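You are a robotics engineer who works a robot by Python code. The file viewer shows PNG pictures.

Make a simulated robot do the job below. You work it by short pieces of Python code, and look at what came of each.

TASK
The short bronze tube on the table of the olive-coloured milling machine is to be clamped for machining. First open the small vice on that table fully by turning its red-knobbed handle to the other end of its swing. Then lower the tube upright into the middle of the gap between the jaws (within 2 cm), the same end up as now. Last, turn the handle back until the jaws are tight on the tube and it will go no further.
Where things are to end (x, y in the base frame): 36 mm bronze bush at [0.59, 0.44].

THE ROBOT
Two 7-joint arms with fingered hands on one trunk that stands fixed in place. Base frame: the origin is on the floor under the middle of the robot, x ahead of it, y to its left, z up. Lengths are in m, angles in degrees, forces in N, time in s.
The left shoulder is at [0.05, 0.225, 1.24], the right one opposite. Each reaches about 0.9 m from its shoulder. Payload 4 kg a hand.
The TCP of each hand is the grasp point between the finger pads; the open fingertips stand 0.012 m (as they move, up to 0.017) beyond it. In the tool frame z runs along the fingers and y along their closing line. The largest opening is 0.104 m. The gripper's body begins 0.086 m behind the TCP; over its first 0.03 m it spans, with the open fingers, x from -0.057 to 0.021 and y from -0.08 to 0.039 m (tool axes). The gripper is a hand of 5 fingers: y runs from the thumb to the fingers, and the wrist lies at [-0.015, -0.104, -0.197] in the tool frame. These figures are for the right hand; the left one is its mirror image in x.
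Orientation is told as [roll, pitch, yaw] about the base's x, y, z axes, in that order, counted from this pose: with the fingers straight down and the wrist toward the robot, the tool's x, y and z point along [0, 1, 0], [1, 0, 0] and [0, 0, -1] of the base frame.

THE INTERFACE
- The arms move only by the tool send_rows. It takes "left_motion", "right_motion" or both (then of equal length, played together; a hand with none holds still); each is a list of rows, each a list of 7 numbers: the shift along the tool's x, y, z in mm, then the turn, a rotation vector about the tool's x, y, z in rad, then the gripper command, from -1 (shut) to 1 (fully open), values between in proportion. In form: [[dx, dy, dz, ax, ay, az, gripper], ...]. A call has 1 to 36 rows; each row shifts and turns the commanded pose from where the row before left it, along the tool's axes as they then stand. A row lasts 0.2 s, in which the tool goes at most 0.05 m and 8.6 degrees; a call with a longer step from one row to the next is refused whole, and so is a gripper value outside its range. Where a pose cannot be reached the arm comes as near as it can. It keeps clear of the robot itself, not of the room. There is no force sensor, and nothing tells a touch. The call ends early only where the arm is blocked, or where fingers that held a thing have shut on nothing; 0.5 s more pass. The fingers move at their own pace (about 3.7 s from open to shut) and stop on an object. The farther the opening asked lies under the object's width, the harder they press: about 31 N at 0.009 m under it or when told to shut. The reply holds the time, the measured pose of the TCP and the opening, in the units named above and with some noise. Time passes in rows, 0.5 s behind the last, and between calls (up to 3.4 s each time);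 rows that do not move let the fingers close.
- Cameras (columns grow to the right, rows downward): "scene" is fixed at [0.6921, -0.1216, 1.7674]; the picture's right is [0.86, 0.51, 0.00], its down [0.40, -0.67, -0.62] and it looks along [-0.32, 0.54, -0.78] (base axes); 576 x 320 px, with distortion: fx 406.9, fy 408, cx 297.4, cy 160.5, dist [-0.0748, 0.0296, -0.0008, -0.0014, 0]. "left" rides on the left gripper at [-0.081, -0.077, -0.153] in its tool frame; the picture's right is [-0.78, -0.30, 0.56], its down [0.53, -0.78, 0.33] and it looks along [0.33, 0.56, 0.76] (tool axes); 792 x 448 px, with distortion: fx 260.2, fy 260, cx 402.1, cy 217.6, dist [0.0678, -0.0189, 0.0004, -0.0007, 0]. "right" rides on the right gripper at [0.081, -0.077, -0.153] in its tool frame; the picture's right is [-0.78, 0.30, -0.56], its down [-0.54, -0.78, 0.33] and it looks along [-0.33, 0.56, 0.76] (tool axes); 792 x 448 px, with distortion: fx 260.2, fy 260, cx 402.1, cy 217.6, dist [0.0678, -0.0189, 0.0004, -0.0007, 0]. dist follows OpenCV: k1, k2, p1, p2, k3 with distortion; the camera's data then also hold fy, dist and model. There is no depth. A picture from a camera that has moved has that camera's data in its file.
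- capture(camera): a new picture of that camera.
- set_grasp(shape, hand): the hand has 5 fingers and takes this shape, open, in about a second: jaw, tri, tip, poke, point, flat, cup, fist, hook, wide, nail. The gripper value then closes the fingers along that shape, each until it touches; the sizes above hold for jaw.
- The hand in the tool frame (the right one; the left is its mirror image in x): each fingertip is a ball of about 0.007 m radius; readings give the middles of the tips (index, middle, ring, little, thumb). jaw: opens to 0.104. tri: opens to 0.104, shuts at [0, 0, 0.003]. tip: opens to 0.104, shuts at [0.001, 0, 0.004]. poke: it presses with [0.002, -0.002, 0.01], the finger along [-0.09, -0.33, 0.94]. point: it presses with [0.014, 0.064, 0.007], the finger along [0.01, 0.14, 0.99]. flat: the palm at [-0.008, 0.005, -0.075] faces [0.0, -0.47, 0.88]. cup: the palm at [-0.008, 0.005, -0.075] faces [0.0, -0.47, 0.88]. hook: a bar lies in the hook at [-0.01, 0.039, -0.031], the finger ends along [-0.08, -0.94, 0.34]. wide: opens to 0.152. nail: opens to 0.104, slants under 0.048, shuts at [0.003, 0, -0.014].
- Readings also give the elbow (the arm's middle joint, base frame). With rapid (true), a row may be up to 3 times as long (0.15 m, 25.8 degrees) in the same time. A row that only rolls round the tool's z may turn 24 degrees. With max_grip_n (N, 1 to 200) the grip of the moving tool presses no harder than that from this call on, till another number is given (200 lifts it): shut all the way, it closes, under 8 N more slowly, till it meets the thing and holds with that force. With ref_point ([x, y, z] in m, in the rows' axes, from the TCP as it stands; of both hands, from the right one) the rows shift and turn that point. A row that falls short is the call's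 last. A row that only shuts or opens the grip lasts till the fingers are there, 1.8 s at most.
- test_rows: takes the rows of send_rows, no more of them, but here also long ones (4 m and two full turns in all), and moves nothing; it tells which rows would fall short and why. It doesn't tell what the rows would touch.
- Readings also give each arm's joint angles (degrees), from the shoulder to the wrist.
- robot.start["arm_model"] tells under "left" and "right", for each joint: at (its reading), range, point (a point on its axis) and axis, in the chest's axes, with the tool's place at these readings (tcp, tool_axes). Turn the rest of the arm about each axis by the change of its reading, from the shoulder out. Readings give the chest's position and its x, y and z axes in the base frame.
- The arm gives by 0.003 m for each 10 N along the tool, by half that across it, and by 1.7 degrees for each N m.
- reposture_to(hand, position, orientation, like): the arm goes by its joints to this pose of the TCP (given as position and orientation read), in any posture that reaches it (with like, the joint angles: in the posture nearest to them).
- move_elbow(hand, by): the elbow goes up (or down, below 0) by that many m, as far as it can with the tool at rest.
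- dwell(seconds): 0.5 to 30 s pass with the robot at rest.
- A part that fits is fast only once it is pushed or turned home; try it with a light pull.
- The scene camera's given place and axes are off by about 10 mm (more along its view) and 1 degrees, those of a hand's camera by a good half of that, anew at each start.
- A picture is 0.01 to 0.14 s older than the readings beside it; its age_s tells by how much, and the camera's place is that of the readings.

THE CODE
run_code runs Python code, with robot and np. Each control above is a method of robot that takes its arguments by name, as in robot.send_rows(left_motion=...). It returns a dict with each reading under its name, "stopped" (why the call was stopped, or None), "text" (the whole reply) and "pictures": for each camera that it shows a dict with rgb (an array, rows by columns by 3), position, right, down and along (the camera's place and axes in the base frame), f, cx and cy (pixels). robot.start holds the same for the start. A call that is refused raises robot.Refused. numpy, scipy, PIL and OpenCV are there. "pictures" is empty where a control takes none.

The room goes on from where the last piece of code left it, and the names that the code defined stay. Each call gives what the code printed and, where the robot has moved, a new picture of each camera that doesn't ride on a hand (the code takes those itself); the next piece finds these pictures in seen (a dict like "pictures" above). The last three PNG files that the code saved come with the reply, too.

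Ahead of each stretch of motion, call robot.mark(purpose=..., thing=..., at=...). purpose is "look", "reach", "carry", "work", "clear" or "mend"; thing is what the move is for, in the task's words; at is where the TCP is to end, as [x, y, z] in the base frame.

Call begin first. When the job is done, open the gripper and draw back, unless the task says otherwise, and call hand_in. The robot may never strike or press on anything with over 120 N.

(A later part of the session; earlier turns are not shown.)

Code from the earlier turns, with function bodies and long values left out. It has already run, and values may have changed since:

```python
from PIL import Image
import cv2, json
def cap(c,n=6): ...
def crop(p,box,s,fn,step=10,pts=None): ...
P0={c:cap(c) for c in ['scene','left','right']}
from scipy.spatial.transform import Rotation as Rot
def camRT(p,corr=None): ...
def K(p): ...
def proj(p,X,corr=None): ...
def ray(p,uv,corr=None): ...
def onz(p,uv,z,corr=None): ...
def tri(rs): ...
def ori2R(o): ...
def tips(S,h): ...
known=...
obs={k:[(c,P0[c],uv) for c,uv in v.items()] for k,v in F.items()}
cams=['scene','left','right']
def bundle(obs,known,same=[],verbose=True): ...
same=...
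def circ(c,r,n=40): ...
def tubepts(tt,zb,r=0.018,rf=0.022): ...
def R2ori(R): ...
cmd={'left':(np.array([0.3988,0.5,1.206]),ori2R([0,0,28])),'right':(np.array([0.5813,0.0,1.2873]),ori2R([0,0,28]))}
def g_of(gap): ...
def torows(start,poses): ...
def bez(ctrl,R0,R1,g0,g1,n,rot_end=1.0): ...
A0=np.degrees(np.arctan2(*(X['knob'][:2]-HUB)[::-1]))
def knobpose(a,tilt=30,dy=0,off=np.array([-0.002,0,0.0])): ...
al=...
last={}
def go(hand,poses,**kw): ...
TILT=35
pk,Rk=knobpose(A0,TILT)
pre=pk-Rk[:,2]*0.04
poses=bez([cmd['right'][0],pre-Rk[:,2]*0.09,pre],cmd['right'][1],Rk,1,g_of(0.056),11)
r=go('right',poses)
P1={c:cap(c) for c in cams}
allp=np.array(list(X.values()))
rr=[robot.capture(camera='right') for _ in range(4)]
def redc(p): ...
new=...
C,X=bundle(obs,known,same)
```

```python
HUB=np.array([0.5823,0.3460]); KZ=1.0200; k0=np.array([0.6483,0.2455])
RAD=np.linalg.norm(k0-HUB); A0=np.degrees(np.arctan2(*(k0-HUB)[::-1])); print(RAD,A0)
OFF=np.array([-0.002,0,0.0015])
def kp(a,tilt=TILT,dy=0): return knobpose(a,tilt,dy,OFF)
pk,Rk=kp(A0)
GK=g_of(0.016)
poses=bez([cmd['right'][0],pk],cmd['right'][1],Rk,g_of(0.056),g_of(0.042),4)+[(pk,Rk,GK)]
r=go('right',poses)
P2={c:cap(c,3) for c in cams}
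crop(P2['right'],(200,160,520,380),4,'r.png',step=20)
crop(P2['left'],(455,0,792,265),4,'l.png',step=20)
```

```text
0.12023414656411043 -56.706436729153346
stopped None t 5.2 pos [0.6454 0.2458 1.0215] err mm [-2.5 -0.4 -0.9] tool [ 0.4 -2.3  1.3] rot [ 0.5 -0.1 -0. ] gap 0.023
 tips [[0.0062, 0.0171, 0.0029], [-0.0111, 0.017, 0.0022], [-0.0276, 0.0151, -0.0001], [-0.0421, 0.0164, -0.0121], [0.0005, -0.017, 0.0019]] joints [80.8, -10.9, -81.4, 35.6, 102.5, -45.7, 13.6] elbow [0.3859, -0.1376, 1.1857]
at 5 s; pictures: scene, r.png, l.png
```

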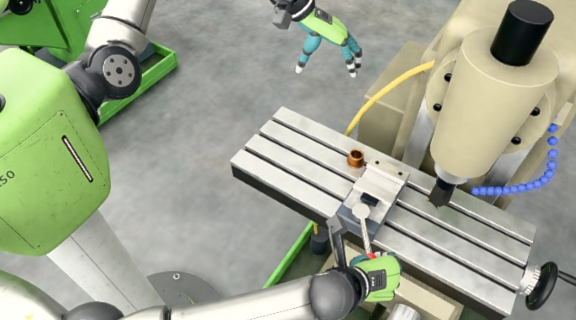

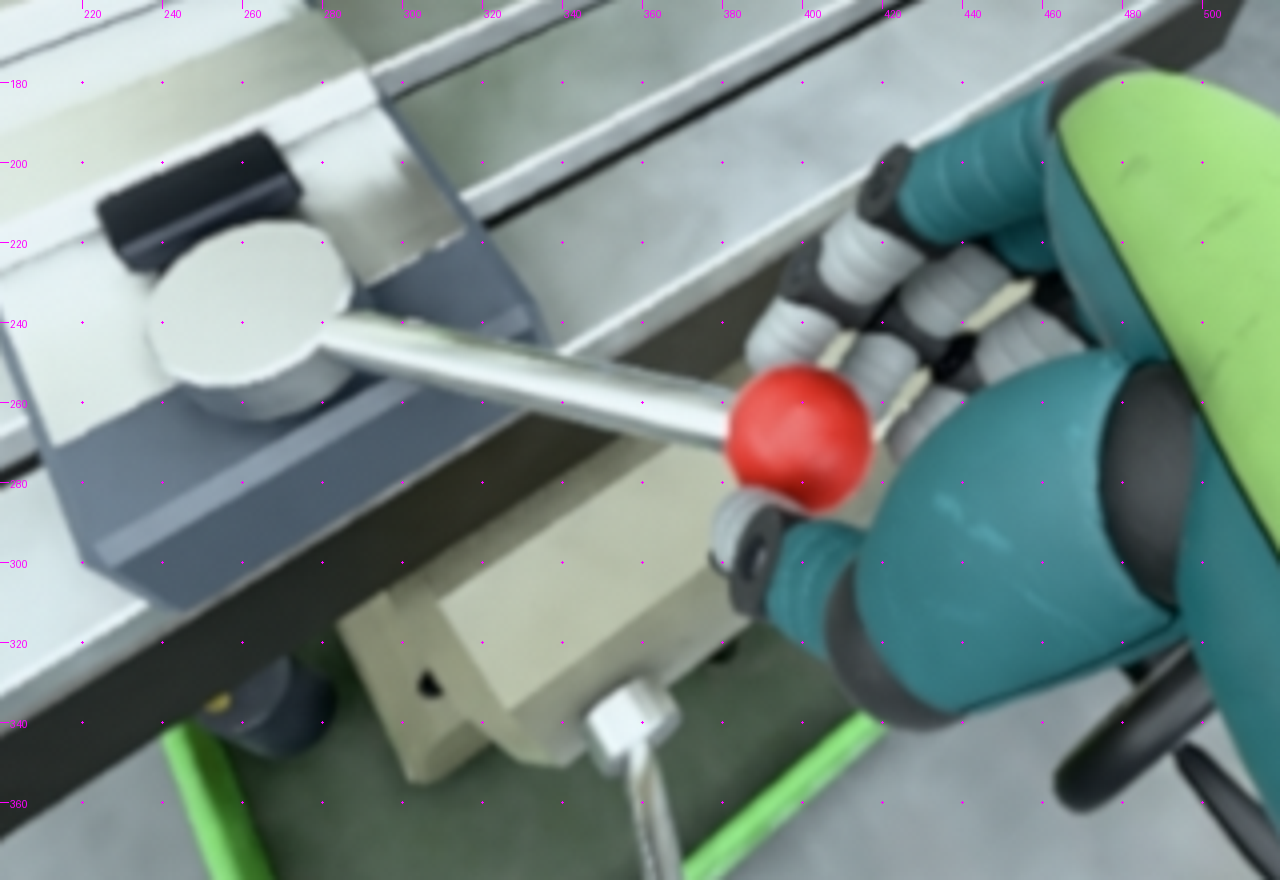

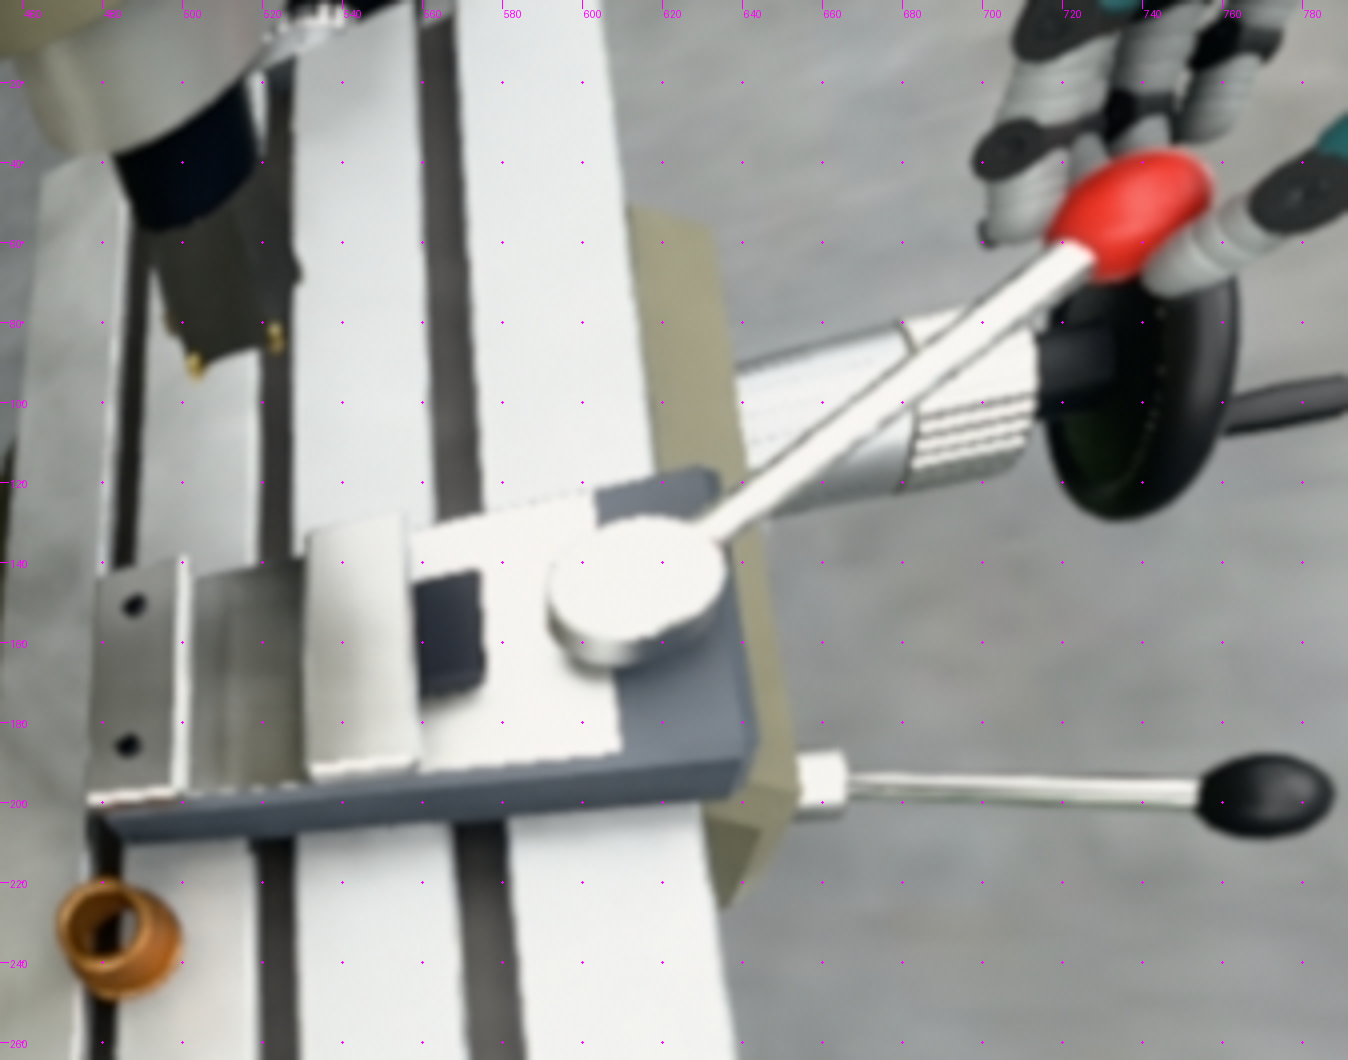

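```python
def ang(p): return np.degrees(np.arctan2(p[1]-HUB[1],p[0]-HUB[0]))
KH=[]
def knobcheck(tag=''):
    Q={c:cap(c,3) for c in cams}
    ur=redc(Q['right'])[0]; kr=onz(Q['right'],ur,1.0207,C['right'])
    try:
        ul,n=redc(Q['left']); kl=onz(Q['left'],ul,1.0207,C['left']); print('left',ul,n,kl,ang(kl))
    except Exception as e: print('no left')
    print('right',ur,kr,ang(kr),np.linalg.norm(kr[:2]-HUB))
    KH.append(Q); return Q
knobcheck()
robot.mark(purpose='work',thing='red-knobbed handle of the vice (open it)',at=kp(-127)[0].tolist())
a=A0-5
r=go('right',[(*kp(A0-2),GK),(*kp(a),GK)])
Q=knobcheck()
crop(Q['right'],(100,100,520,380),3,'r.png',step=20)
crop(Q['left'],(455,0,792,265),4,'l.png',step=20)
```

```text
left [737.6103  51.7943] 870 [0.6492 0.2444 1.0207] -56.63247596655591
right [399.6002 268.7843] [0.6486 0.2448 1.0207] -56.76558784932103 0.12099678262855956
stopped None t 6.0 pos [0.6399 0.2421 1.0226] err mm [1.  1.3 0.2] tool [0.7 1.5 0.2] rot [ 0.   0.  -0.2] gap 0.0217
 tips [[0.0062, 0.0194, 0.0039], [-0.0113, 0.0202, 0.003], [-0.0276, 0.0151, -0.0001], [-0.0421, 0.0164, -0.0121], [-0.001, -0.0135, 0.003]] joints [81.9, -5.8, -86.6, 47.2, 96.1, -40.1, 29.3] elbow [0.3931, -0.1697, 1.1909]
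left [742.9002  53.3925] 912 [0.6458 0.2424 1.0207] -58.507994268713034
right [400.9755 265.1855] [0.6455 0.242  1.0207] -58.721412994077525 0.12171101078412366
at 6 s; pictures: scene, r.png, l.png
```

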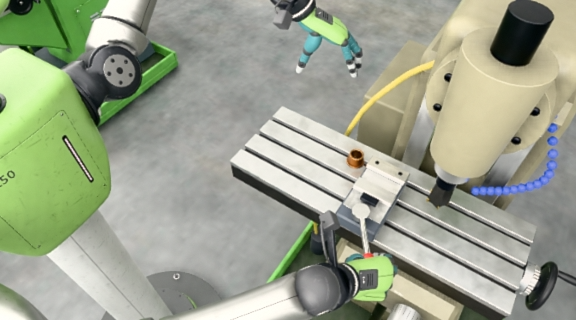

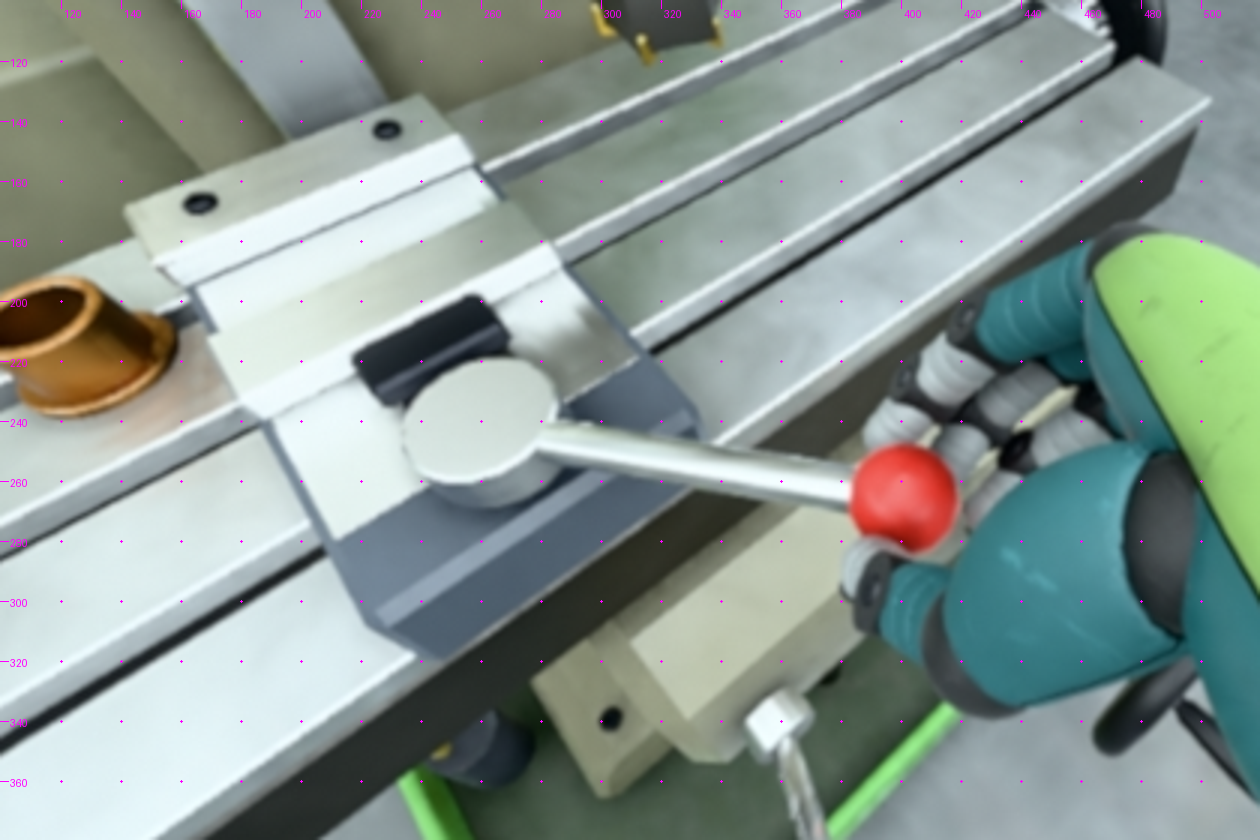

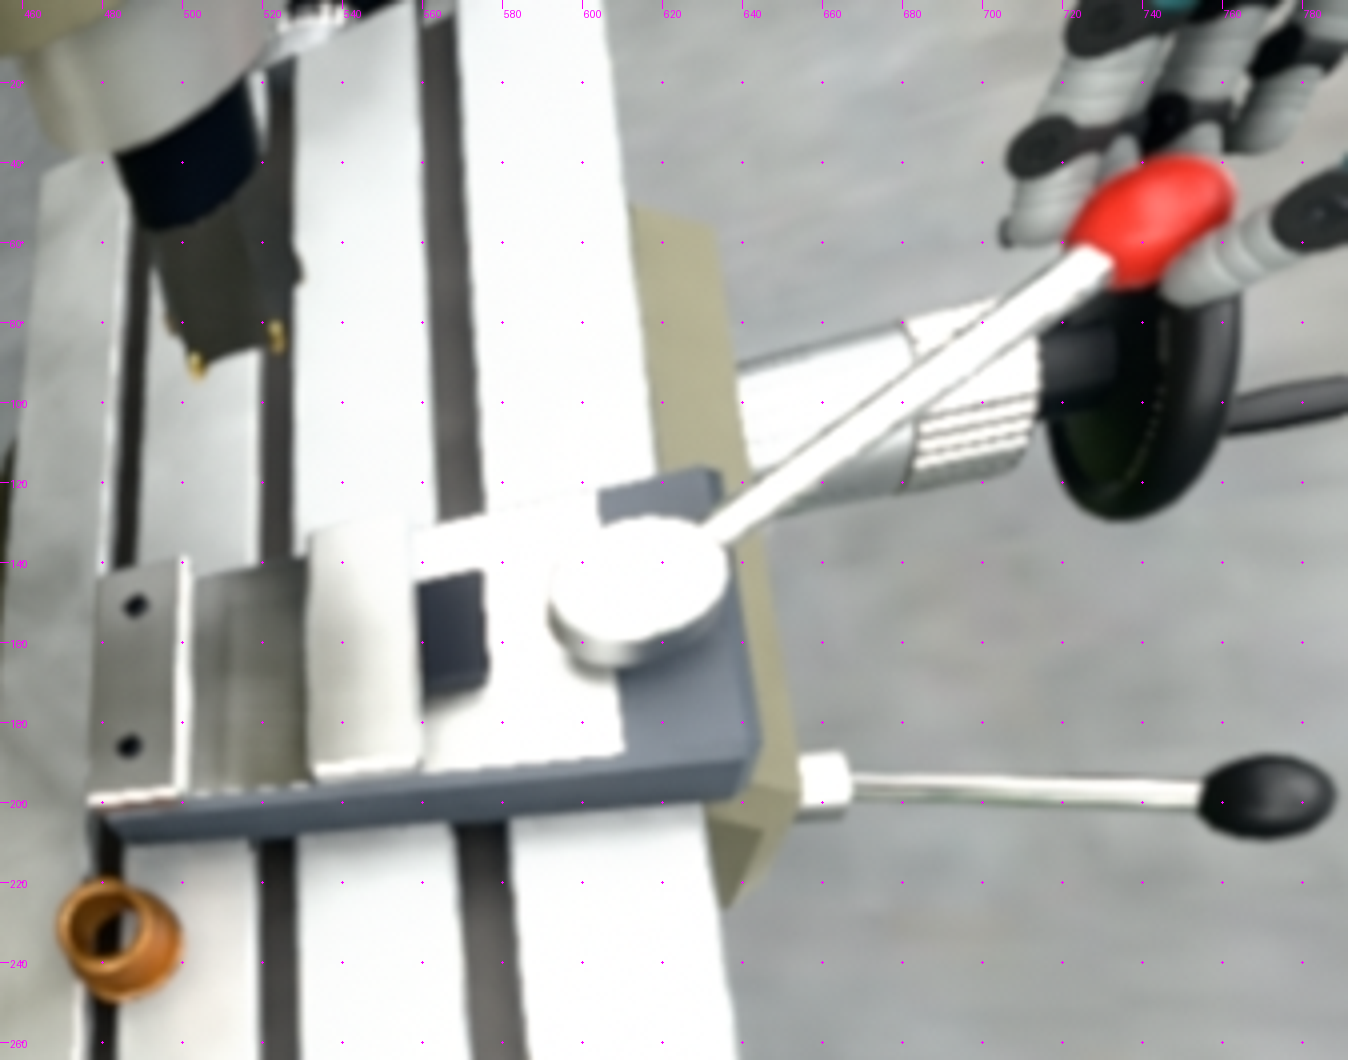

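```python
def prof(Q):
    a=Q['left']['rgb'].astype(float).mean(2); return a[152:168,485:585].mean(0)
def edges(Q):
    p=prof(Q); d=np.diff(p); out=[]
    for i in range(2,len(d)-2):
        if abs(d[i])>15 and abs(d[i])>=abs(d[i-1]) and abs(d[i])>abs(d[i+1]):
            w=np.clip(d[i-2:i+3]*np.sign(d[i]),0,None); out.append((round(485.5+i+float((w*np.arange(-2,3)).sum()/w.sum()),2),int(d[i])))
    return out
for Q in [P0,P1,P2]+KH: print(edges(Q))
```

```text
[(498.42, 56), (502.23, -46), (530.59, 45), (558.68, -75), (575.85, 73)]
[(498.59, 50), (502.29, -44), (530.61, 44), (558.44, -66), (575.94, 71)]
[(498.32, 53), (502.15, -40), (530.59, 34), (558.0, -57), (575.66, 70)]
[(498.32, 56), (502.14, -42), (530.6, 36), (558.0, -60), (575.62, 74)]
[(498.55, 53), (502.29, -48), (531.03, 37), (558.9, -65), (576.36, 78)]
at 6 s; pictures: none, as the robot has not moved
```

```python
def arc(a0,a1,step=5.5,**kw):
    n=int(np.ceil(abs(a1-a0)/step)); return [(*kp(x,**kw),GK) for x in np.linspace(a0,a1,n+1)[1:]]
r=go('right',arc(a,-106)); a=-106
Q=knobcheck(); print(edges(Q))
crop(Q['right'],(0,100,520,440),3,'r.png',step=20)
crop(Q['left'],(455,0,792,300),4,'l.png',step=20)
```

```text
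stopped None t 8.3 pos [0.5512 0.2301 1.0211] err mm [ 1.8 -1.1 -1.3] tool [-1.2  2.1  0.7] rot [-0.1 -0.  -0.1] gap 0.022
 tips [[0.0074, 0.0185, 0.0044], [-0.0112, 0.0192, 0.0032], [-0.0276, 0.0151, -0.0001], [-0.0421, 0.0164, -0.0121], [-0.0001, -0.0152, 0.0014]] joints [87.7, -2.9, -98.2, 87.3, 38.6, -69.0, 131.8] elbow [0.399, -0.1881, 1.2243]
left [783.8663 128.4679] 389 [0.556  0.2367 1.0207] -103.51004277420766
right [400.0833 265.5069] [0.5543 0.2274 1.0207] -103.29333406314011 0.12181893803048198
[(498.38, 59), (502.14, -46), (537.86, 40), (566.29, -68)]
at 8 s; pictures: scene, r.png, l.png
```

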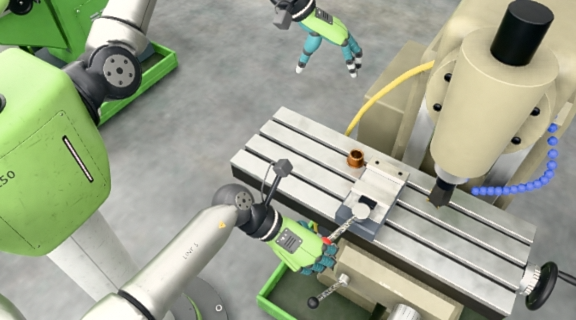

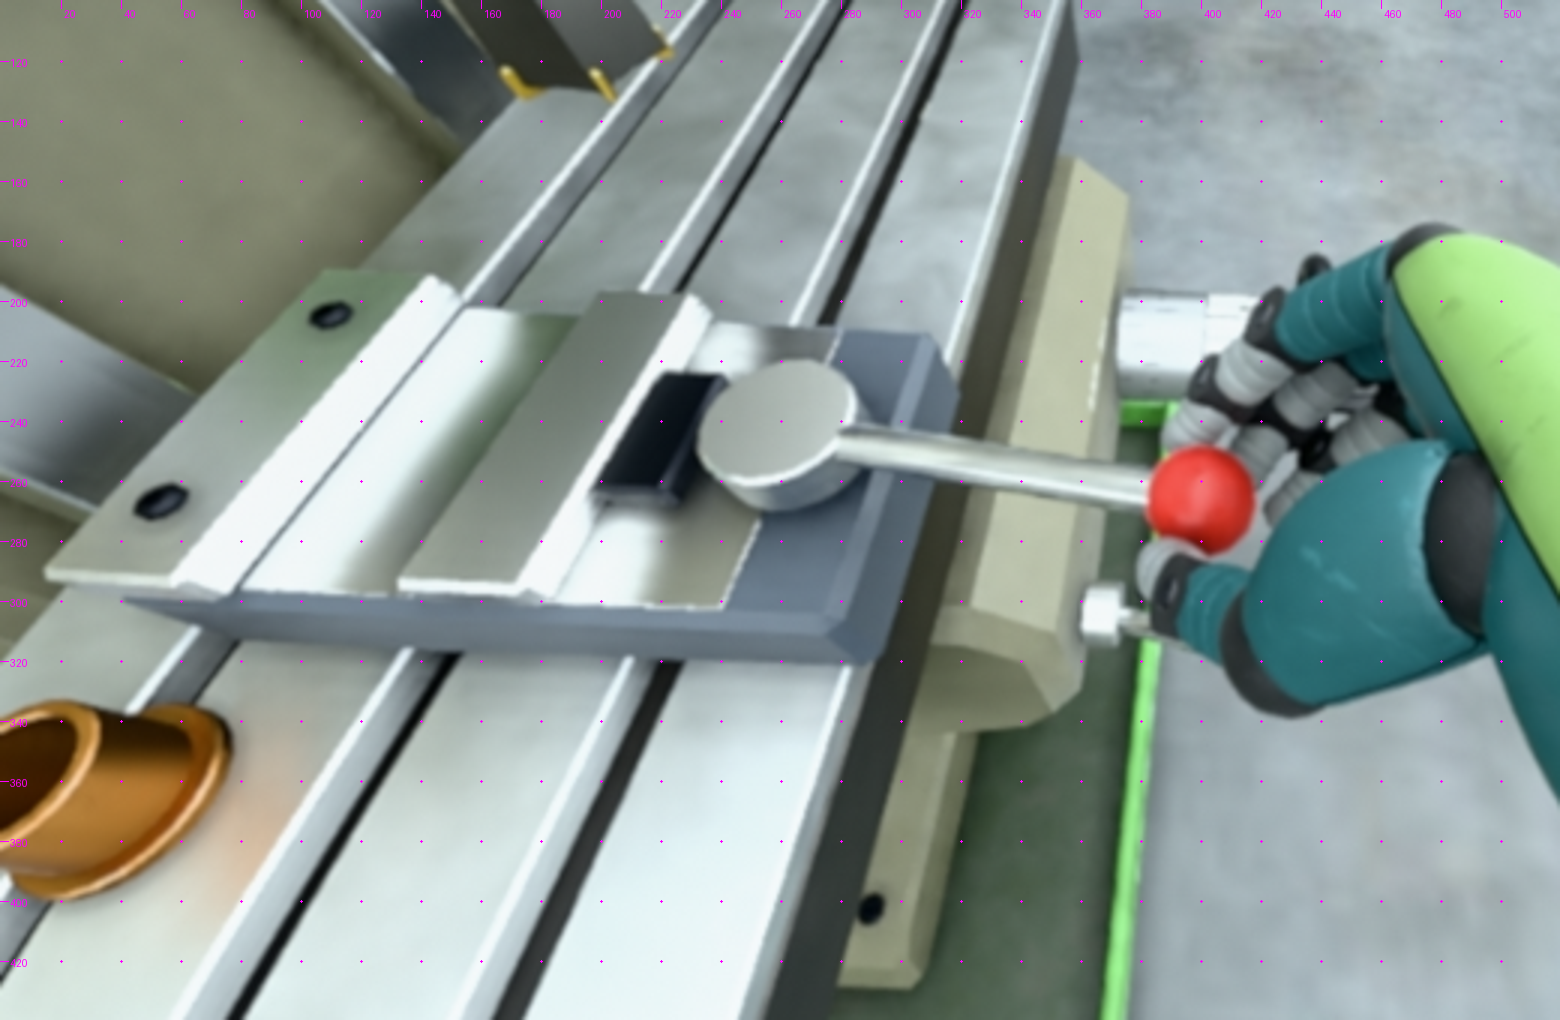

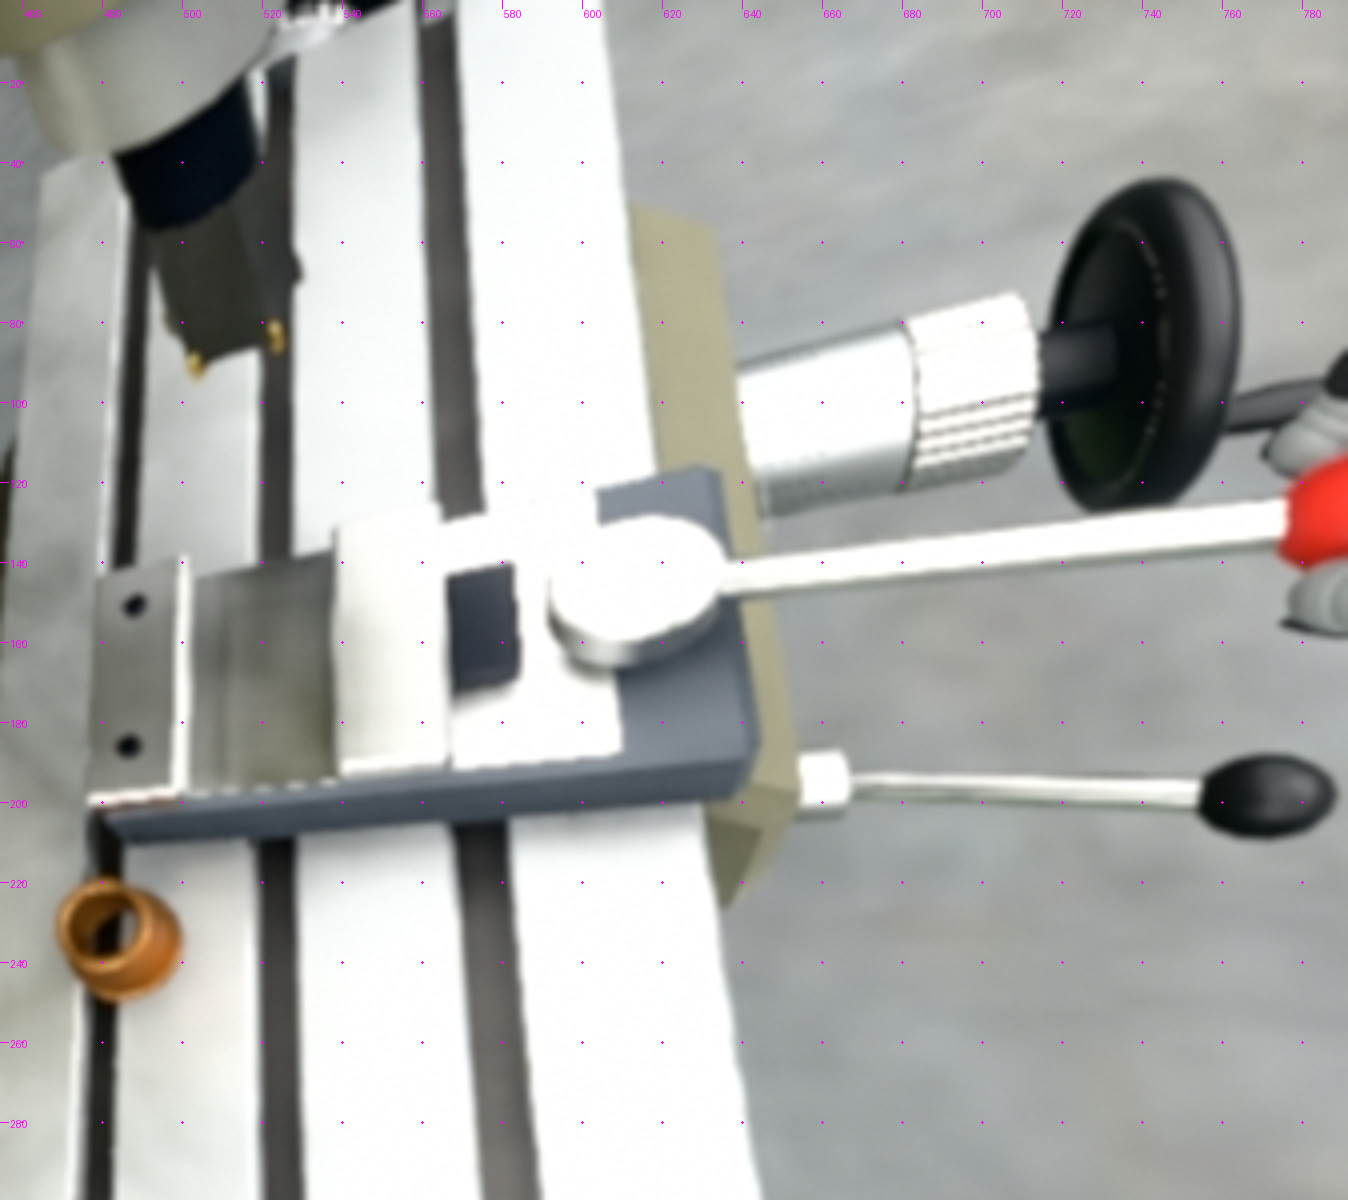

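```python
def kang():
    p=cap('right',2); u=redc(p)[0]; k=onz(p,u,1.0207,C['right']); return ang(k),u
def jaw():
    Q={'left':cap('left',4)}; return edges(Q)
for tgt in [-119,-126,-133]:
    poses=arc(a,tgt,4.5)
    t=robot.test_rows(right_motion=torows(cmd['right'],poses))['text'].split('\n')[0]
    if 'every row' not in t: print(t); break
    r=go('right',poses); a=tgt
    ka,u=kang(); print('cmd',a,'knob',ka,'lag',ka-a,u,jaw())
    if ka-a>4.5 or r['stopped']: break
Q=knobcheck()
crop(Q['right'],(0,100,520,440),3,'r.png',step=20)
crop(Q['left'],(455,0,792,300),4,'l.png',step=20)
```

```text
stopped None t 9.3 pos [0.5261 0.2409 1.0222] err mm [ 1.7 -0.6 -0.2] tool [0.1 1.8 0.3] rot [-0.3  0.3  0. ] gap 0.0224
 tips [[0.0074, 0.0185, 0.0044], [-0.0112, 0.0192, 0.0032], [-0.0276, 0.0151, -0.0001], [-0.0421, 0.0164, -0.0121], [-0.0001, -0.0152, 0.0014]] joints [80.9, -9.4, -92.2, 86.3, 31.6, -87.5, 138.8] elbow [0.3899, -0.1487, 1.1842]
cmd -119 knob -115.21828412972994 lag 3.7817158702700624 [400.327 265.535] [(498.43, 56), (502.19, -45), (540.53, 40), (568.61, -67)]
stopped None t 10.2 pos [0.5129 0.2491 1.0221] err mm [ 0.8 -0.3 -0.3] tool [0.1 0.8 0.4] rot [ 0.   0.3 -0.4] gap 0.0227
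 tips [[0.006, 0.0191, 0.0036], [-0.0112, 0.0192, 0.0032], [-0.0276, 0.0151, -0.0001], [-0.0421, 0.0164, -0.0121], [-0.0001, -0.0152, 0.0014]] joints [79.9, -14.0, -91.8, 83.6, 31.0, -94.5, 143.8] elbow [0.38, -0.1212, 1.1807]
cmd -126 knob -123.40979541226424 lag 2.590204587735755 [400.5669 265.8661] [(498.34, 56), (502.12, -44), (542.03, 41), (569.59, -61)]
stopped None t 11.1 pos [0.5027 0.258  1.0223] err mm [ 1.9 -0.6 -0.1] tool [0.6 1.8 0.5] rot [-0.   0.  -0.5] gap 0.0227
 tips [[0.006, 0.0191, 0.0036], [-0.0112, 0.0192, 0.0032], [-0.0276, 0.0151, -0.0001], [-0.0421, 0.0164, -0.0121], [-0.0001, -0.0152, 0.0014]] joints [78.9, -19.0, -91.4, 79.3, 30.7, -100.7, 148.1] elbow [0.3684, -0.093, 1.1767]
cmd -133 knob -130.53772559436823 lag 2.4622744056317742 [400.4965 265.7367] [(498.29, 57), (502.24, -46), (543.11, 47), (571.13, -67)]
left [771.0725 185.9079] 1173 [0.5047 0.2548 1.0207] -130.42051773638494
right [400.5294 265.7463] [0.5028 0.253  1.0207] -130.53813004947108 0.12232927339827472
at 11 s; pictures: scene, r.png, l.png
```

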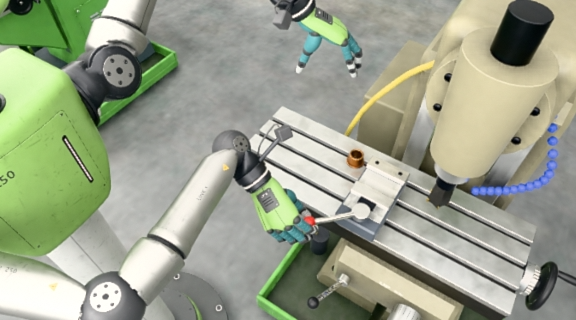

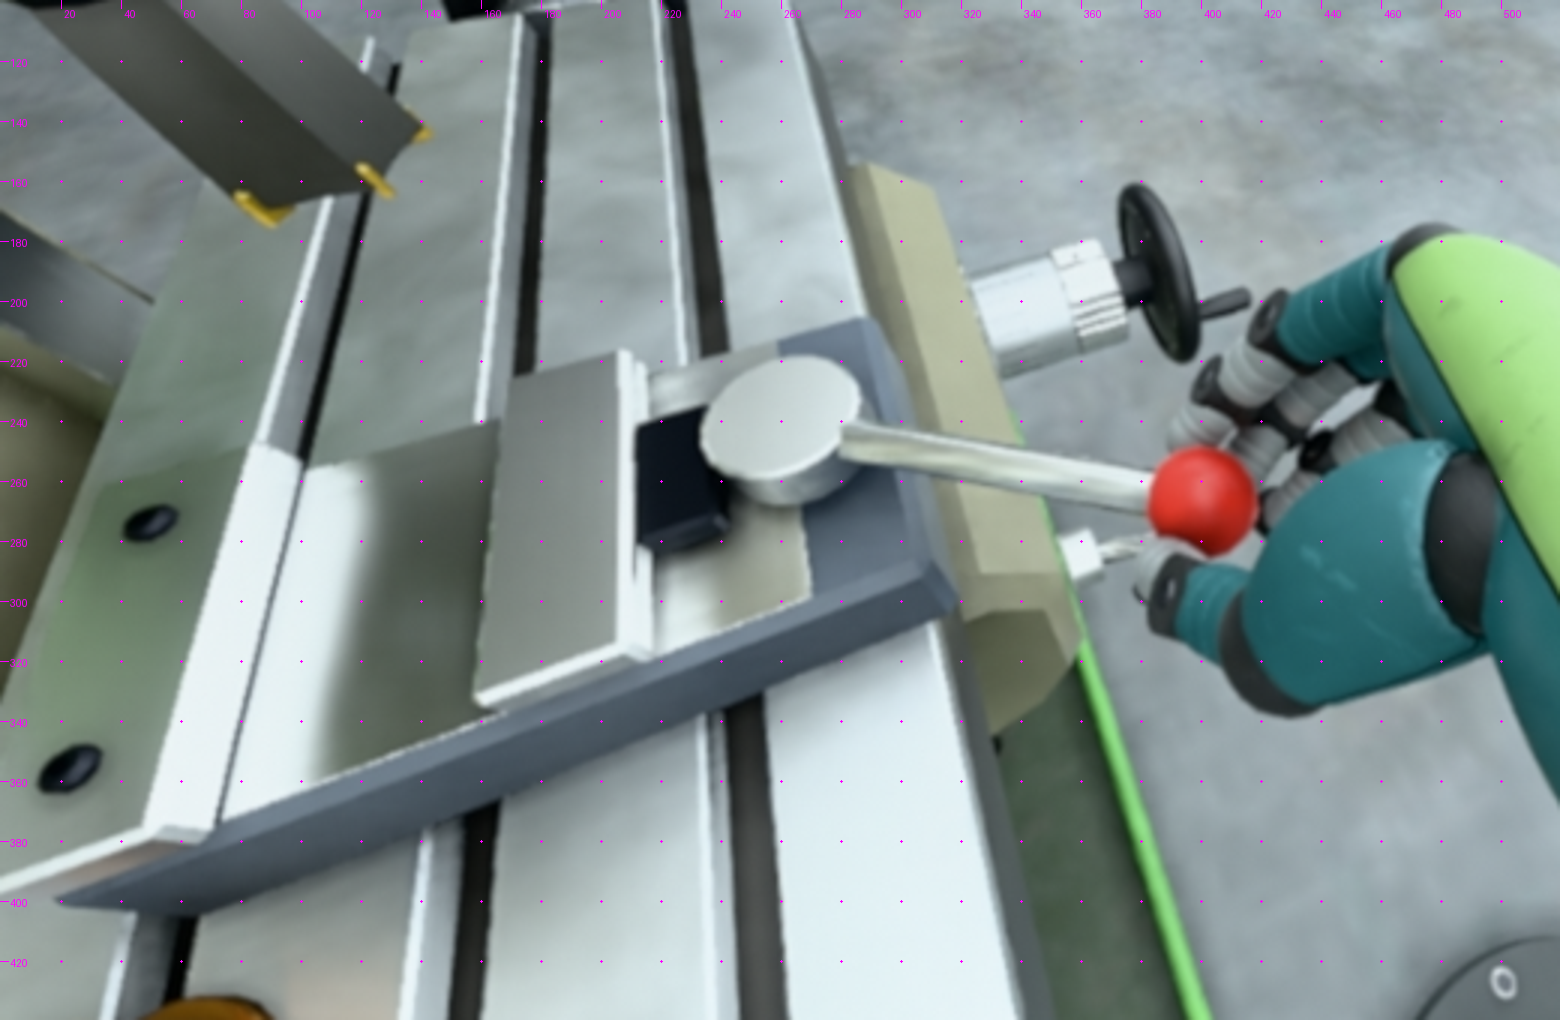

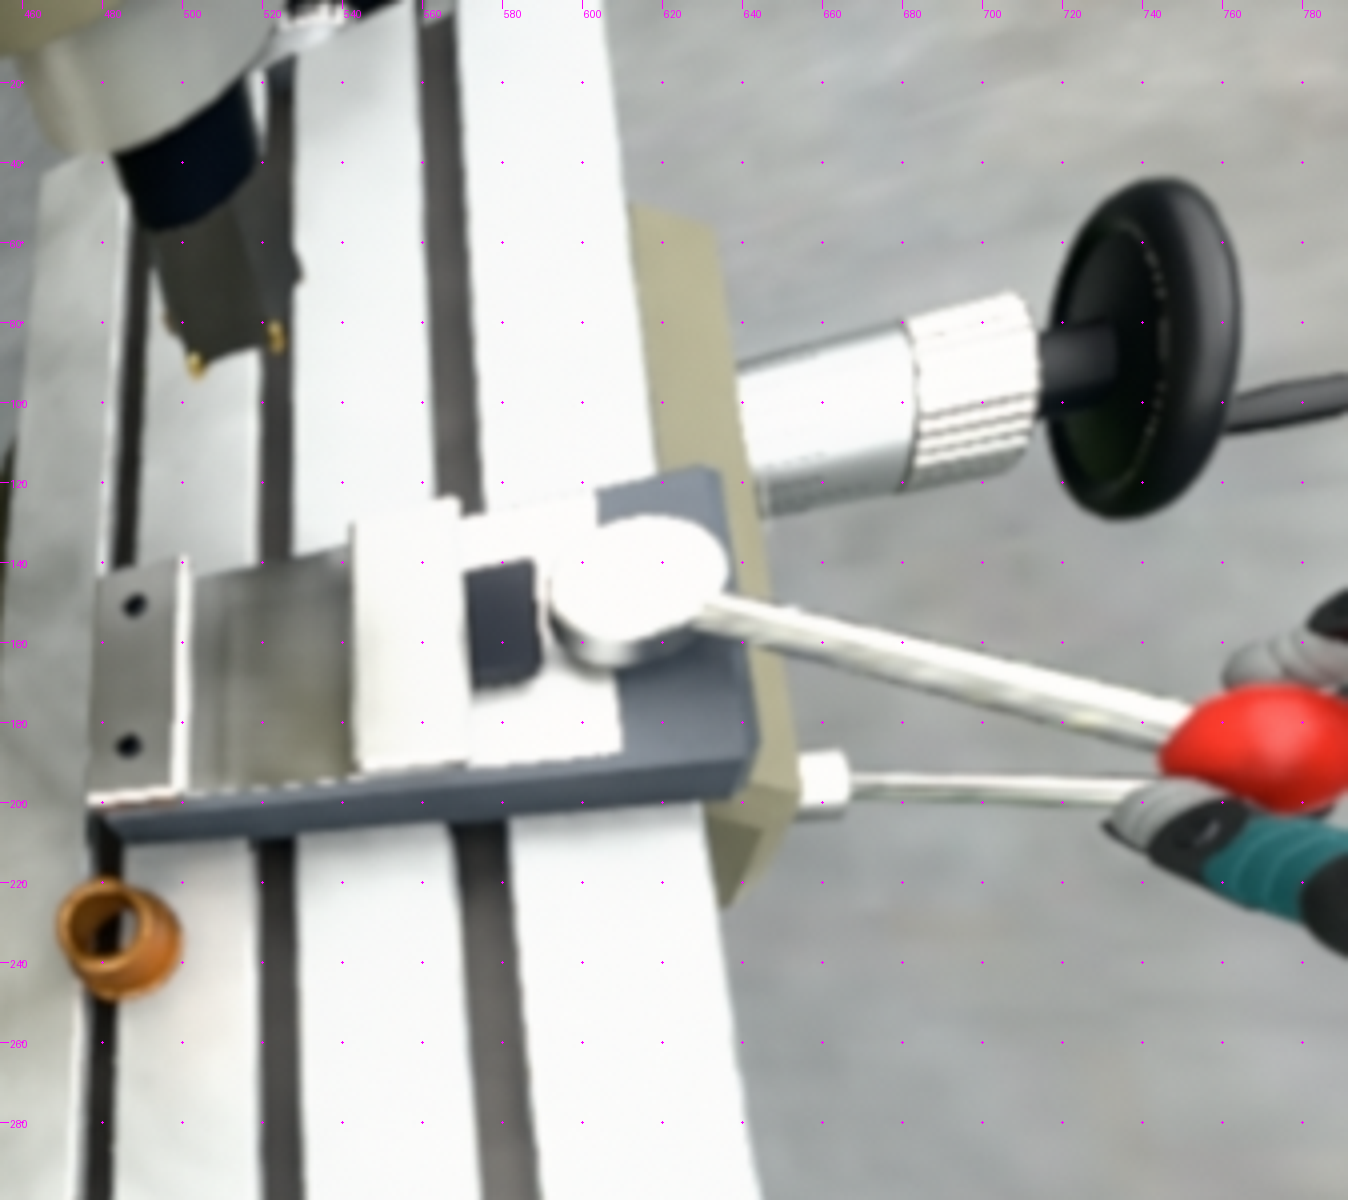

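```python
def kp2(a,kd=1.0,kt=0.3,kr=0.0,dmax=22):
    e=max(0,-133-a)
    p,R=knobpose(a,TILT+kt*e,min(dmax,kd*e),np.zeros(3))
    u=np.r_[HUB-p[:2],-0.015]; u/=np.linalg.norm(u)
    R=Rot.from_rotvec(u*np.radians(kr*e)).as_matrix()@R
    return p-R@OFF,R
al=np.arange(-137,-182,-4)
print(dict(zip(range(1,30),al.tolist())))
for kd,kt,kr in [(1,0,0),(0.8,0.3,0),(0.7,0,0.5),(0.7,0.3,0.5),(0.5,0,1.0),(0,0,1.0),(0.7,0,1.0)]:
    poses=[(*kp2(x,kd,kt,kr),GK) for x in al]
    p,R=kp2(-153,kd,kt,kr)
    print(kd,kt,kr,'wrist',p+R@[-0.015,-0.104,-0.197],'cam',p+R@[0.081,-0.077,-0.153],robot.test_rows(right_motion=torows(cmd['right'],poses))['text'].split('\n')[0])
p,R=cmd['right']; print('wrist',p+R@[-0.015,-0.104,-0.197],'cam',p+R@[0.081,-0.077,-0.153])
```

```text
{1: -137, 2: -141, 3: -145, 4: -149, 5: -153, 6: -157, 7: -161, 8: -165, 9: -169, 10: -173, 11: -177, 12: -181}
1 0 0 wrist [0.3142 0.2713 1.1751] cam [0.4048 0.3288 1.1942] right hand would fall short: row 4, 5, 6, 7, 8, 9, 10, 11, 12 (row 4: joint 2 at its end (1 is at the shoulder); short by 0.009 m and 0.0 degrees; no clear posture reaches the last pose from here)
0.8 0.3 0 wrist [0.3018 0.272  1.1613] cam [0.3943 0.3213 1.1911] right hand would fall short: row 3, 4, 5, 6, 7, 8, 9, 10, 11, 12 (row 3: the arm would meet the robot's body; short by 0.003 m and 1.0 degrees; no clear posture reaches the last pose from here)
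0.7 0 0.5 wrist [0.3253 0.2668 1.1853] cam [0.4239 0.3096 1.2036] right hand would fall short: row 4, 5, 6, 7, 8, 9, 10, 11, 12 (row 4: the arm would meet the robot's body; short by 0.009 m and 2.0 degrees; no clear posture reaches the last pose from here; it does with the tool turned by [23.0, 0.0, 19.0] degrees about the base axes)
0.7 0.3 0.5 wrist [0.3123 0.2591 1.171 ] cam [0.4097 0.2986 1.1999] right hand would fall short: row 5, 6, 7, 8, 9, 10, 11, 12 (row 5: the arm would meet the robot's body; short by 0.009 m and 3.0 degrees; no clear posture reaches the last pose from here)
0.5 0 1.0 wrist [0.3387 0.2547 1.1944] cam [0.4421 0.286  1.2086] right hand would fall short: row 7, 8, 9, 10, 11, 12 (row 7: the arm would meet the robot's body; short by 0.008 m and 5.0 degrees; no clear posture reaches the last pose from here; it does with the tool turned by [11.0, -5.0, 9.0] degrees about the base axes)
0 0 1.0 wrist [0.3444 0.2813 1.2022] cam [0.4522 0.2955 1.2101] right hand would fall short: row 3, 4, 5, 6, 7, 8, 9, 10, 11 (row 3: the arm would meet the robot's body; short by 0.008 m and 6.0 degrees; no clear posture reaches the last pose from here; it does with the tool turned by [23.0, -15.0, 11.0] degrees about the base axes)
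0.7 0 1.0 wrist [0.3378 0.2439 1.191 ] cam [0.4386 0.2818 1.2078] right hand would fall short: row 9, 10, 11, 12 (row 9: the arm would meet the robot's body; short by 0.008 m and 6.0 degrees; no clear posture reaches the last pose from here; it does with the tool turned by [11.0, -5.0, 9.0] degrees about the base axes)
wrist [0.3393 0.2379 1.1751] cam [0.4299 0.2955 1.1942]
at 11 s; pictures: scene
```

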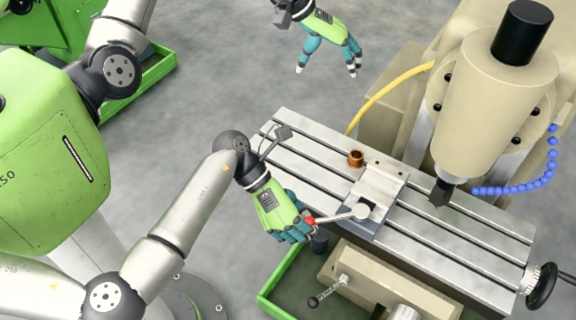

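```python
GL=g_of(0.0192)
def kq(a): return kp2(a,0.7,0,1.0)
def arc(a0,a1,step=5.5,g=None):
    n=int(np.ceil(abs(a1-a0)/step)); return [(*kq(x),GL if g is None else g) for x in np.linspace(a0,a1,n+1)[1:]]
def kleft():
    p=cap('left',2); u,n=redc(p); return ang(onz(p,u,1.0207,C['left'])),u,n
for tgt in [-140,-147,-153]:
    poses=arc(a,tgt,4)
    t=robot.test_rows(right_motion=torows(cmd['right'],poses))['text'].split('\n')[0]
    if 'every row' not in t: print(t); break
    r=go('right',poses); a=tgt
    ka,u=kang(); print('cmd',a,'knob',ka,'lag',ka-a,u,jaw(),kleft())
    if ka-a>4.8 or r['stopped'] or np.linalg.norm(u-[400.5,265.7])>5: break
Q=knobcheck()
crop(Q['right'],(0,100,520,440),3,'r.png',step=20)
crop(Q['left'],(455,100,792,400),4,'l.png',step=20)
```

```text
stopped None t 12.1 pos [0.4928 0.2665 1.0233] err mm [ 1.9 -2.5  0.9] tool [ 0.4  3.  -1.3] rot [-0.2  0.   0.3] gap 0.0231
 tips [[0.0058, 0.0182, 0.004], [-0.0112, 0.0192, 0.0032], [-0.0276, 0.0151, -0.0001], [-0.0421, 0.0164, -0.0121], [0.001, -0.0161, 0.0031]] joints [77.5, -19.7, -88.2, 78.2, 33.3, -100.7, 151.9] elbow [0.3638, -0.0895, 1.1706]
cmd -140 knob -136.42120652426775 lag 3.5787934757322546 [400.9281 266.9852] [(498.32, 55), (501.97, -42), (543.8, 41), (571.9, -62)] (np.float64(-135.79451905125998), array([760.079 , 196.7969]), np.int32(1152))
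stopped None t 13.0 pos [0.4909 0.2741 1.0208] err mm [ 8.5 -6.4 -1.5] tool [ 2.3 10.5  0.5] rot [-0.7  0.1  0.4] gap 0.0236
 tips [[0.0054, 0.0228, 0.0041], [-0.011, 0.0216, 0.0035], [-0.0276, 0.0151, -0.0001], [-0.0421, 0.0164, -0.0121], [0.0022, -0.0088, 0.0006]] joints [75.0, -19.9, -85.3, 77.6, 33.1, -99.8, 156.0] elbow [0.3606, -0.0863, 1.1591]
cmd -147 knob -136.89894613696447 lag 10.101053863035531 [407.652  257.2069] [(498.16, 52), (501.89, -44), (543.66, 42), (571.86, -60)] (np.float64(-135.38849484217738), array([760.9892, 196.9269]), np.int32(1108))
left [760.9819 196.9329] 1103 [0.4967 0.2616 1.0207] -135.39174395807123
right [407.6587 257.1806] [0.4926 0.262  1.0207] -136.88950652756375 0.12286129543329474
at 13 s; pictures: scene, r.png, l.png
```

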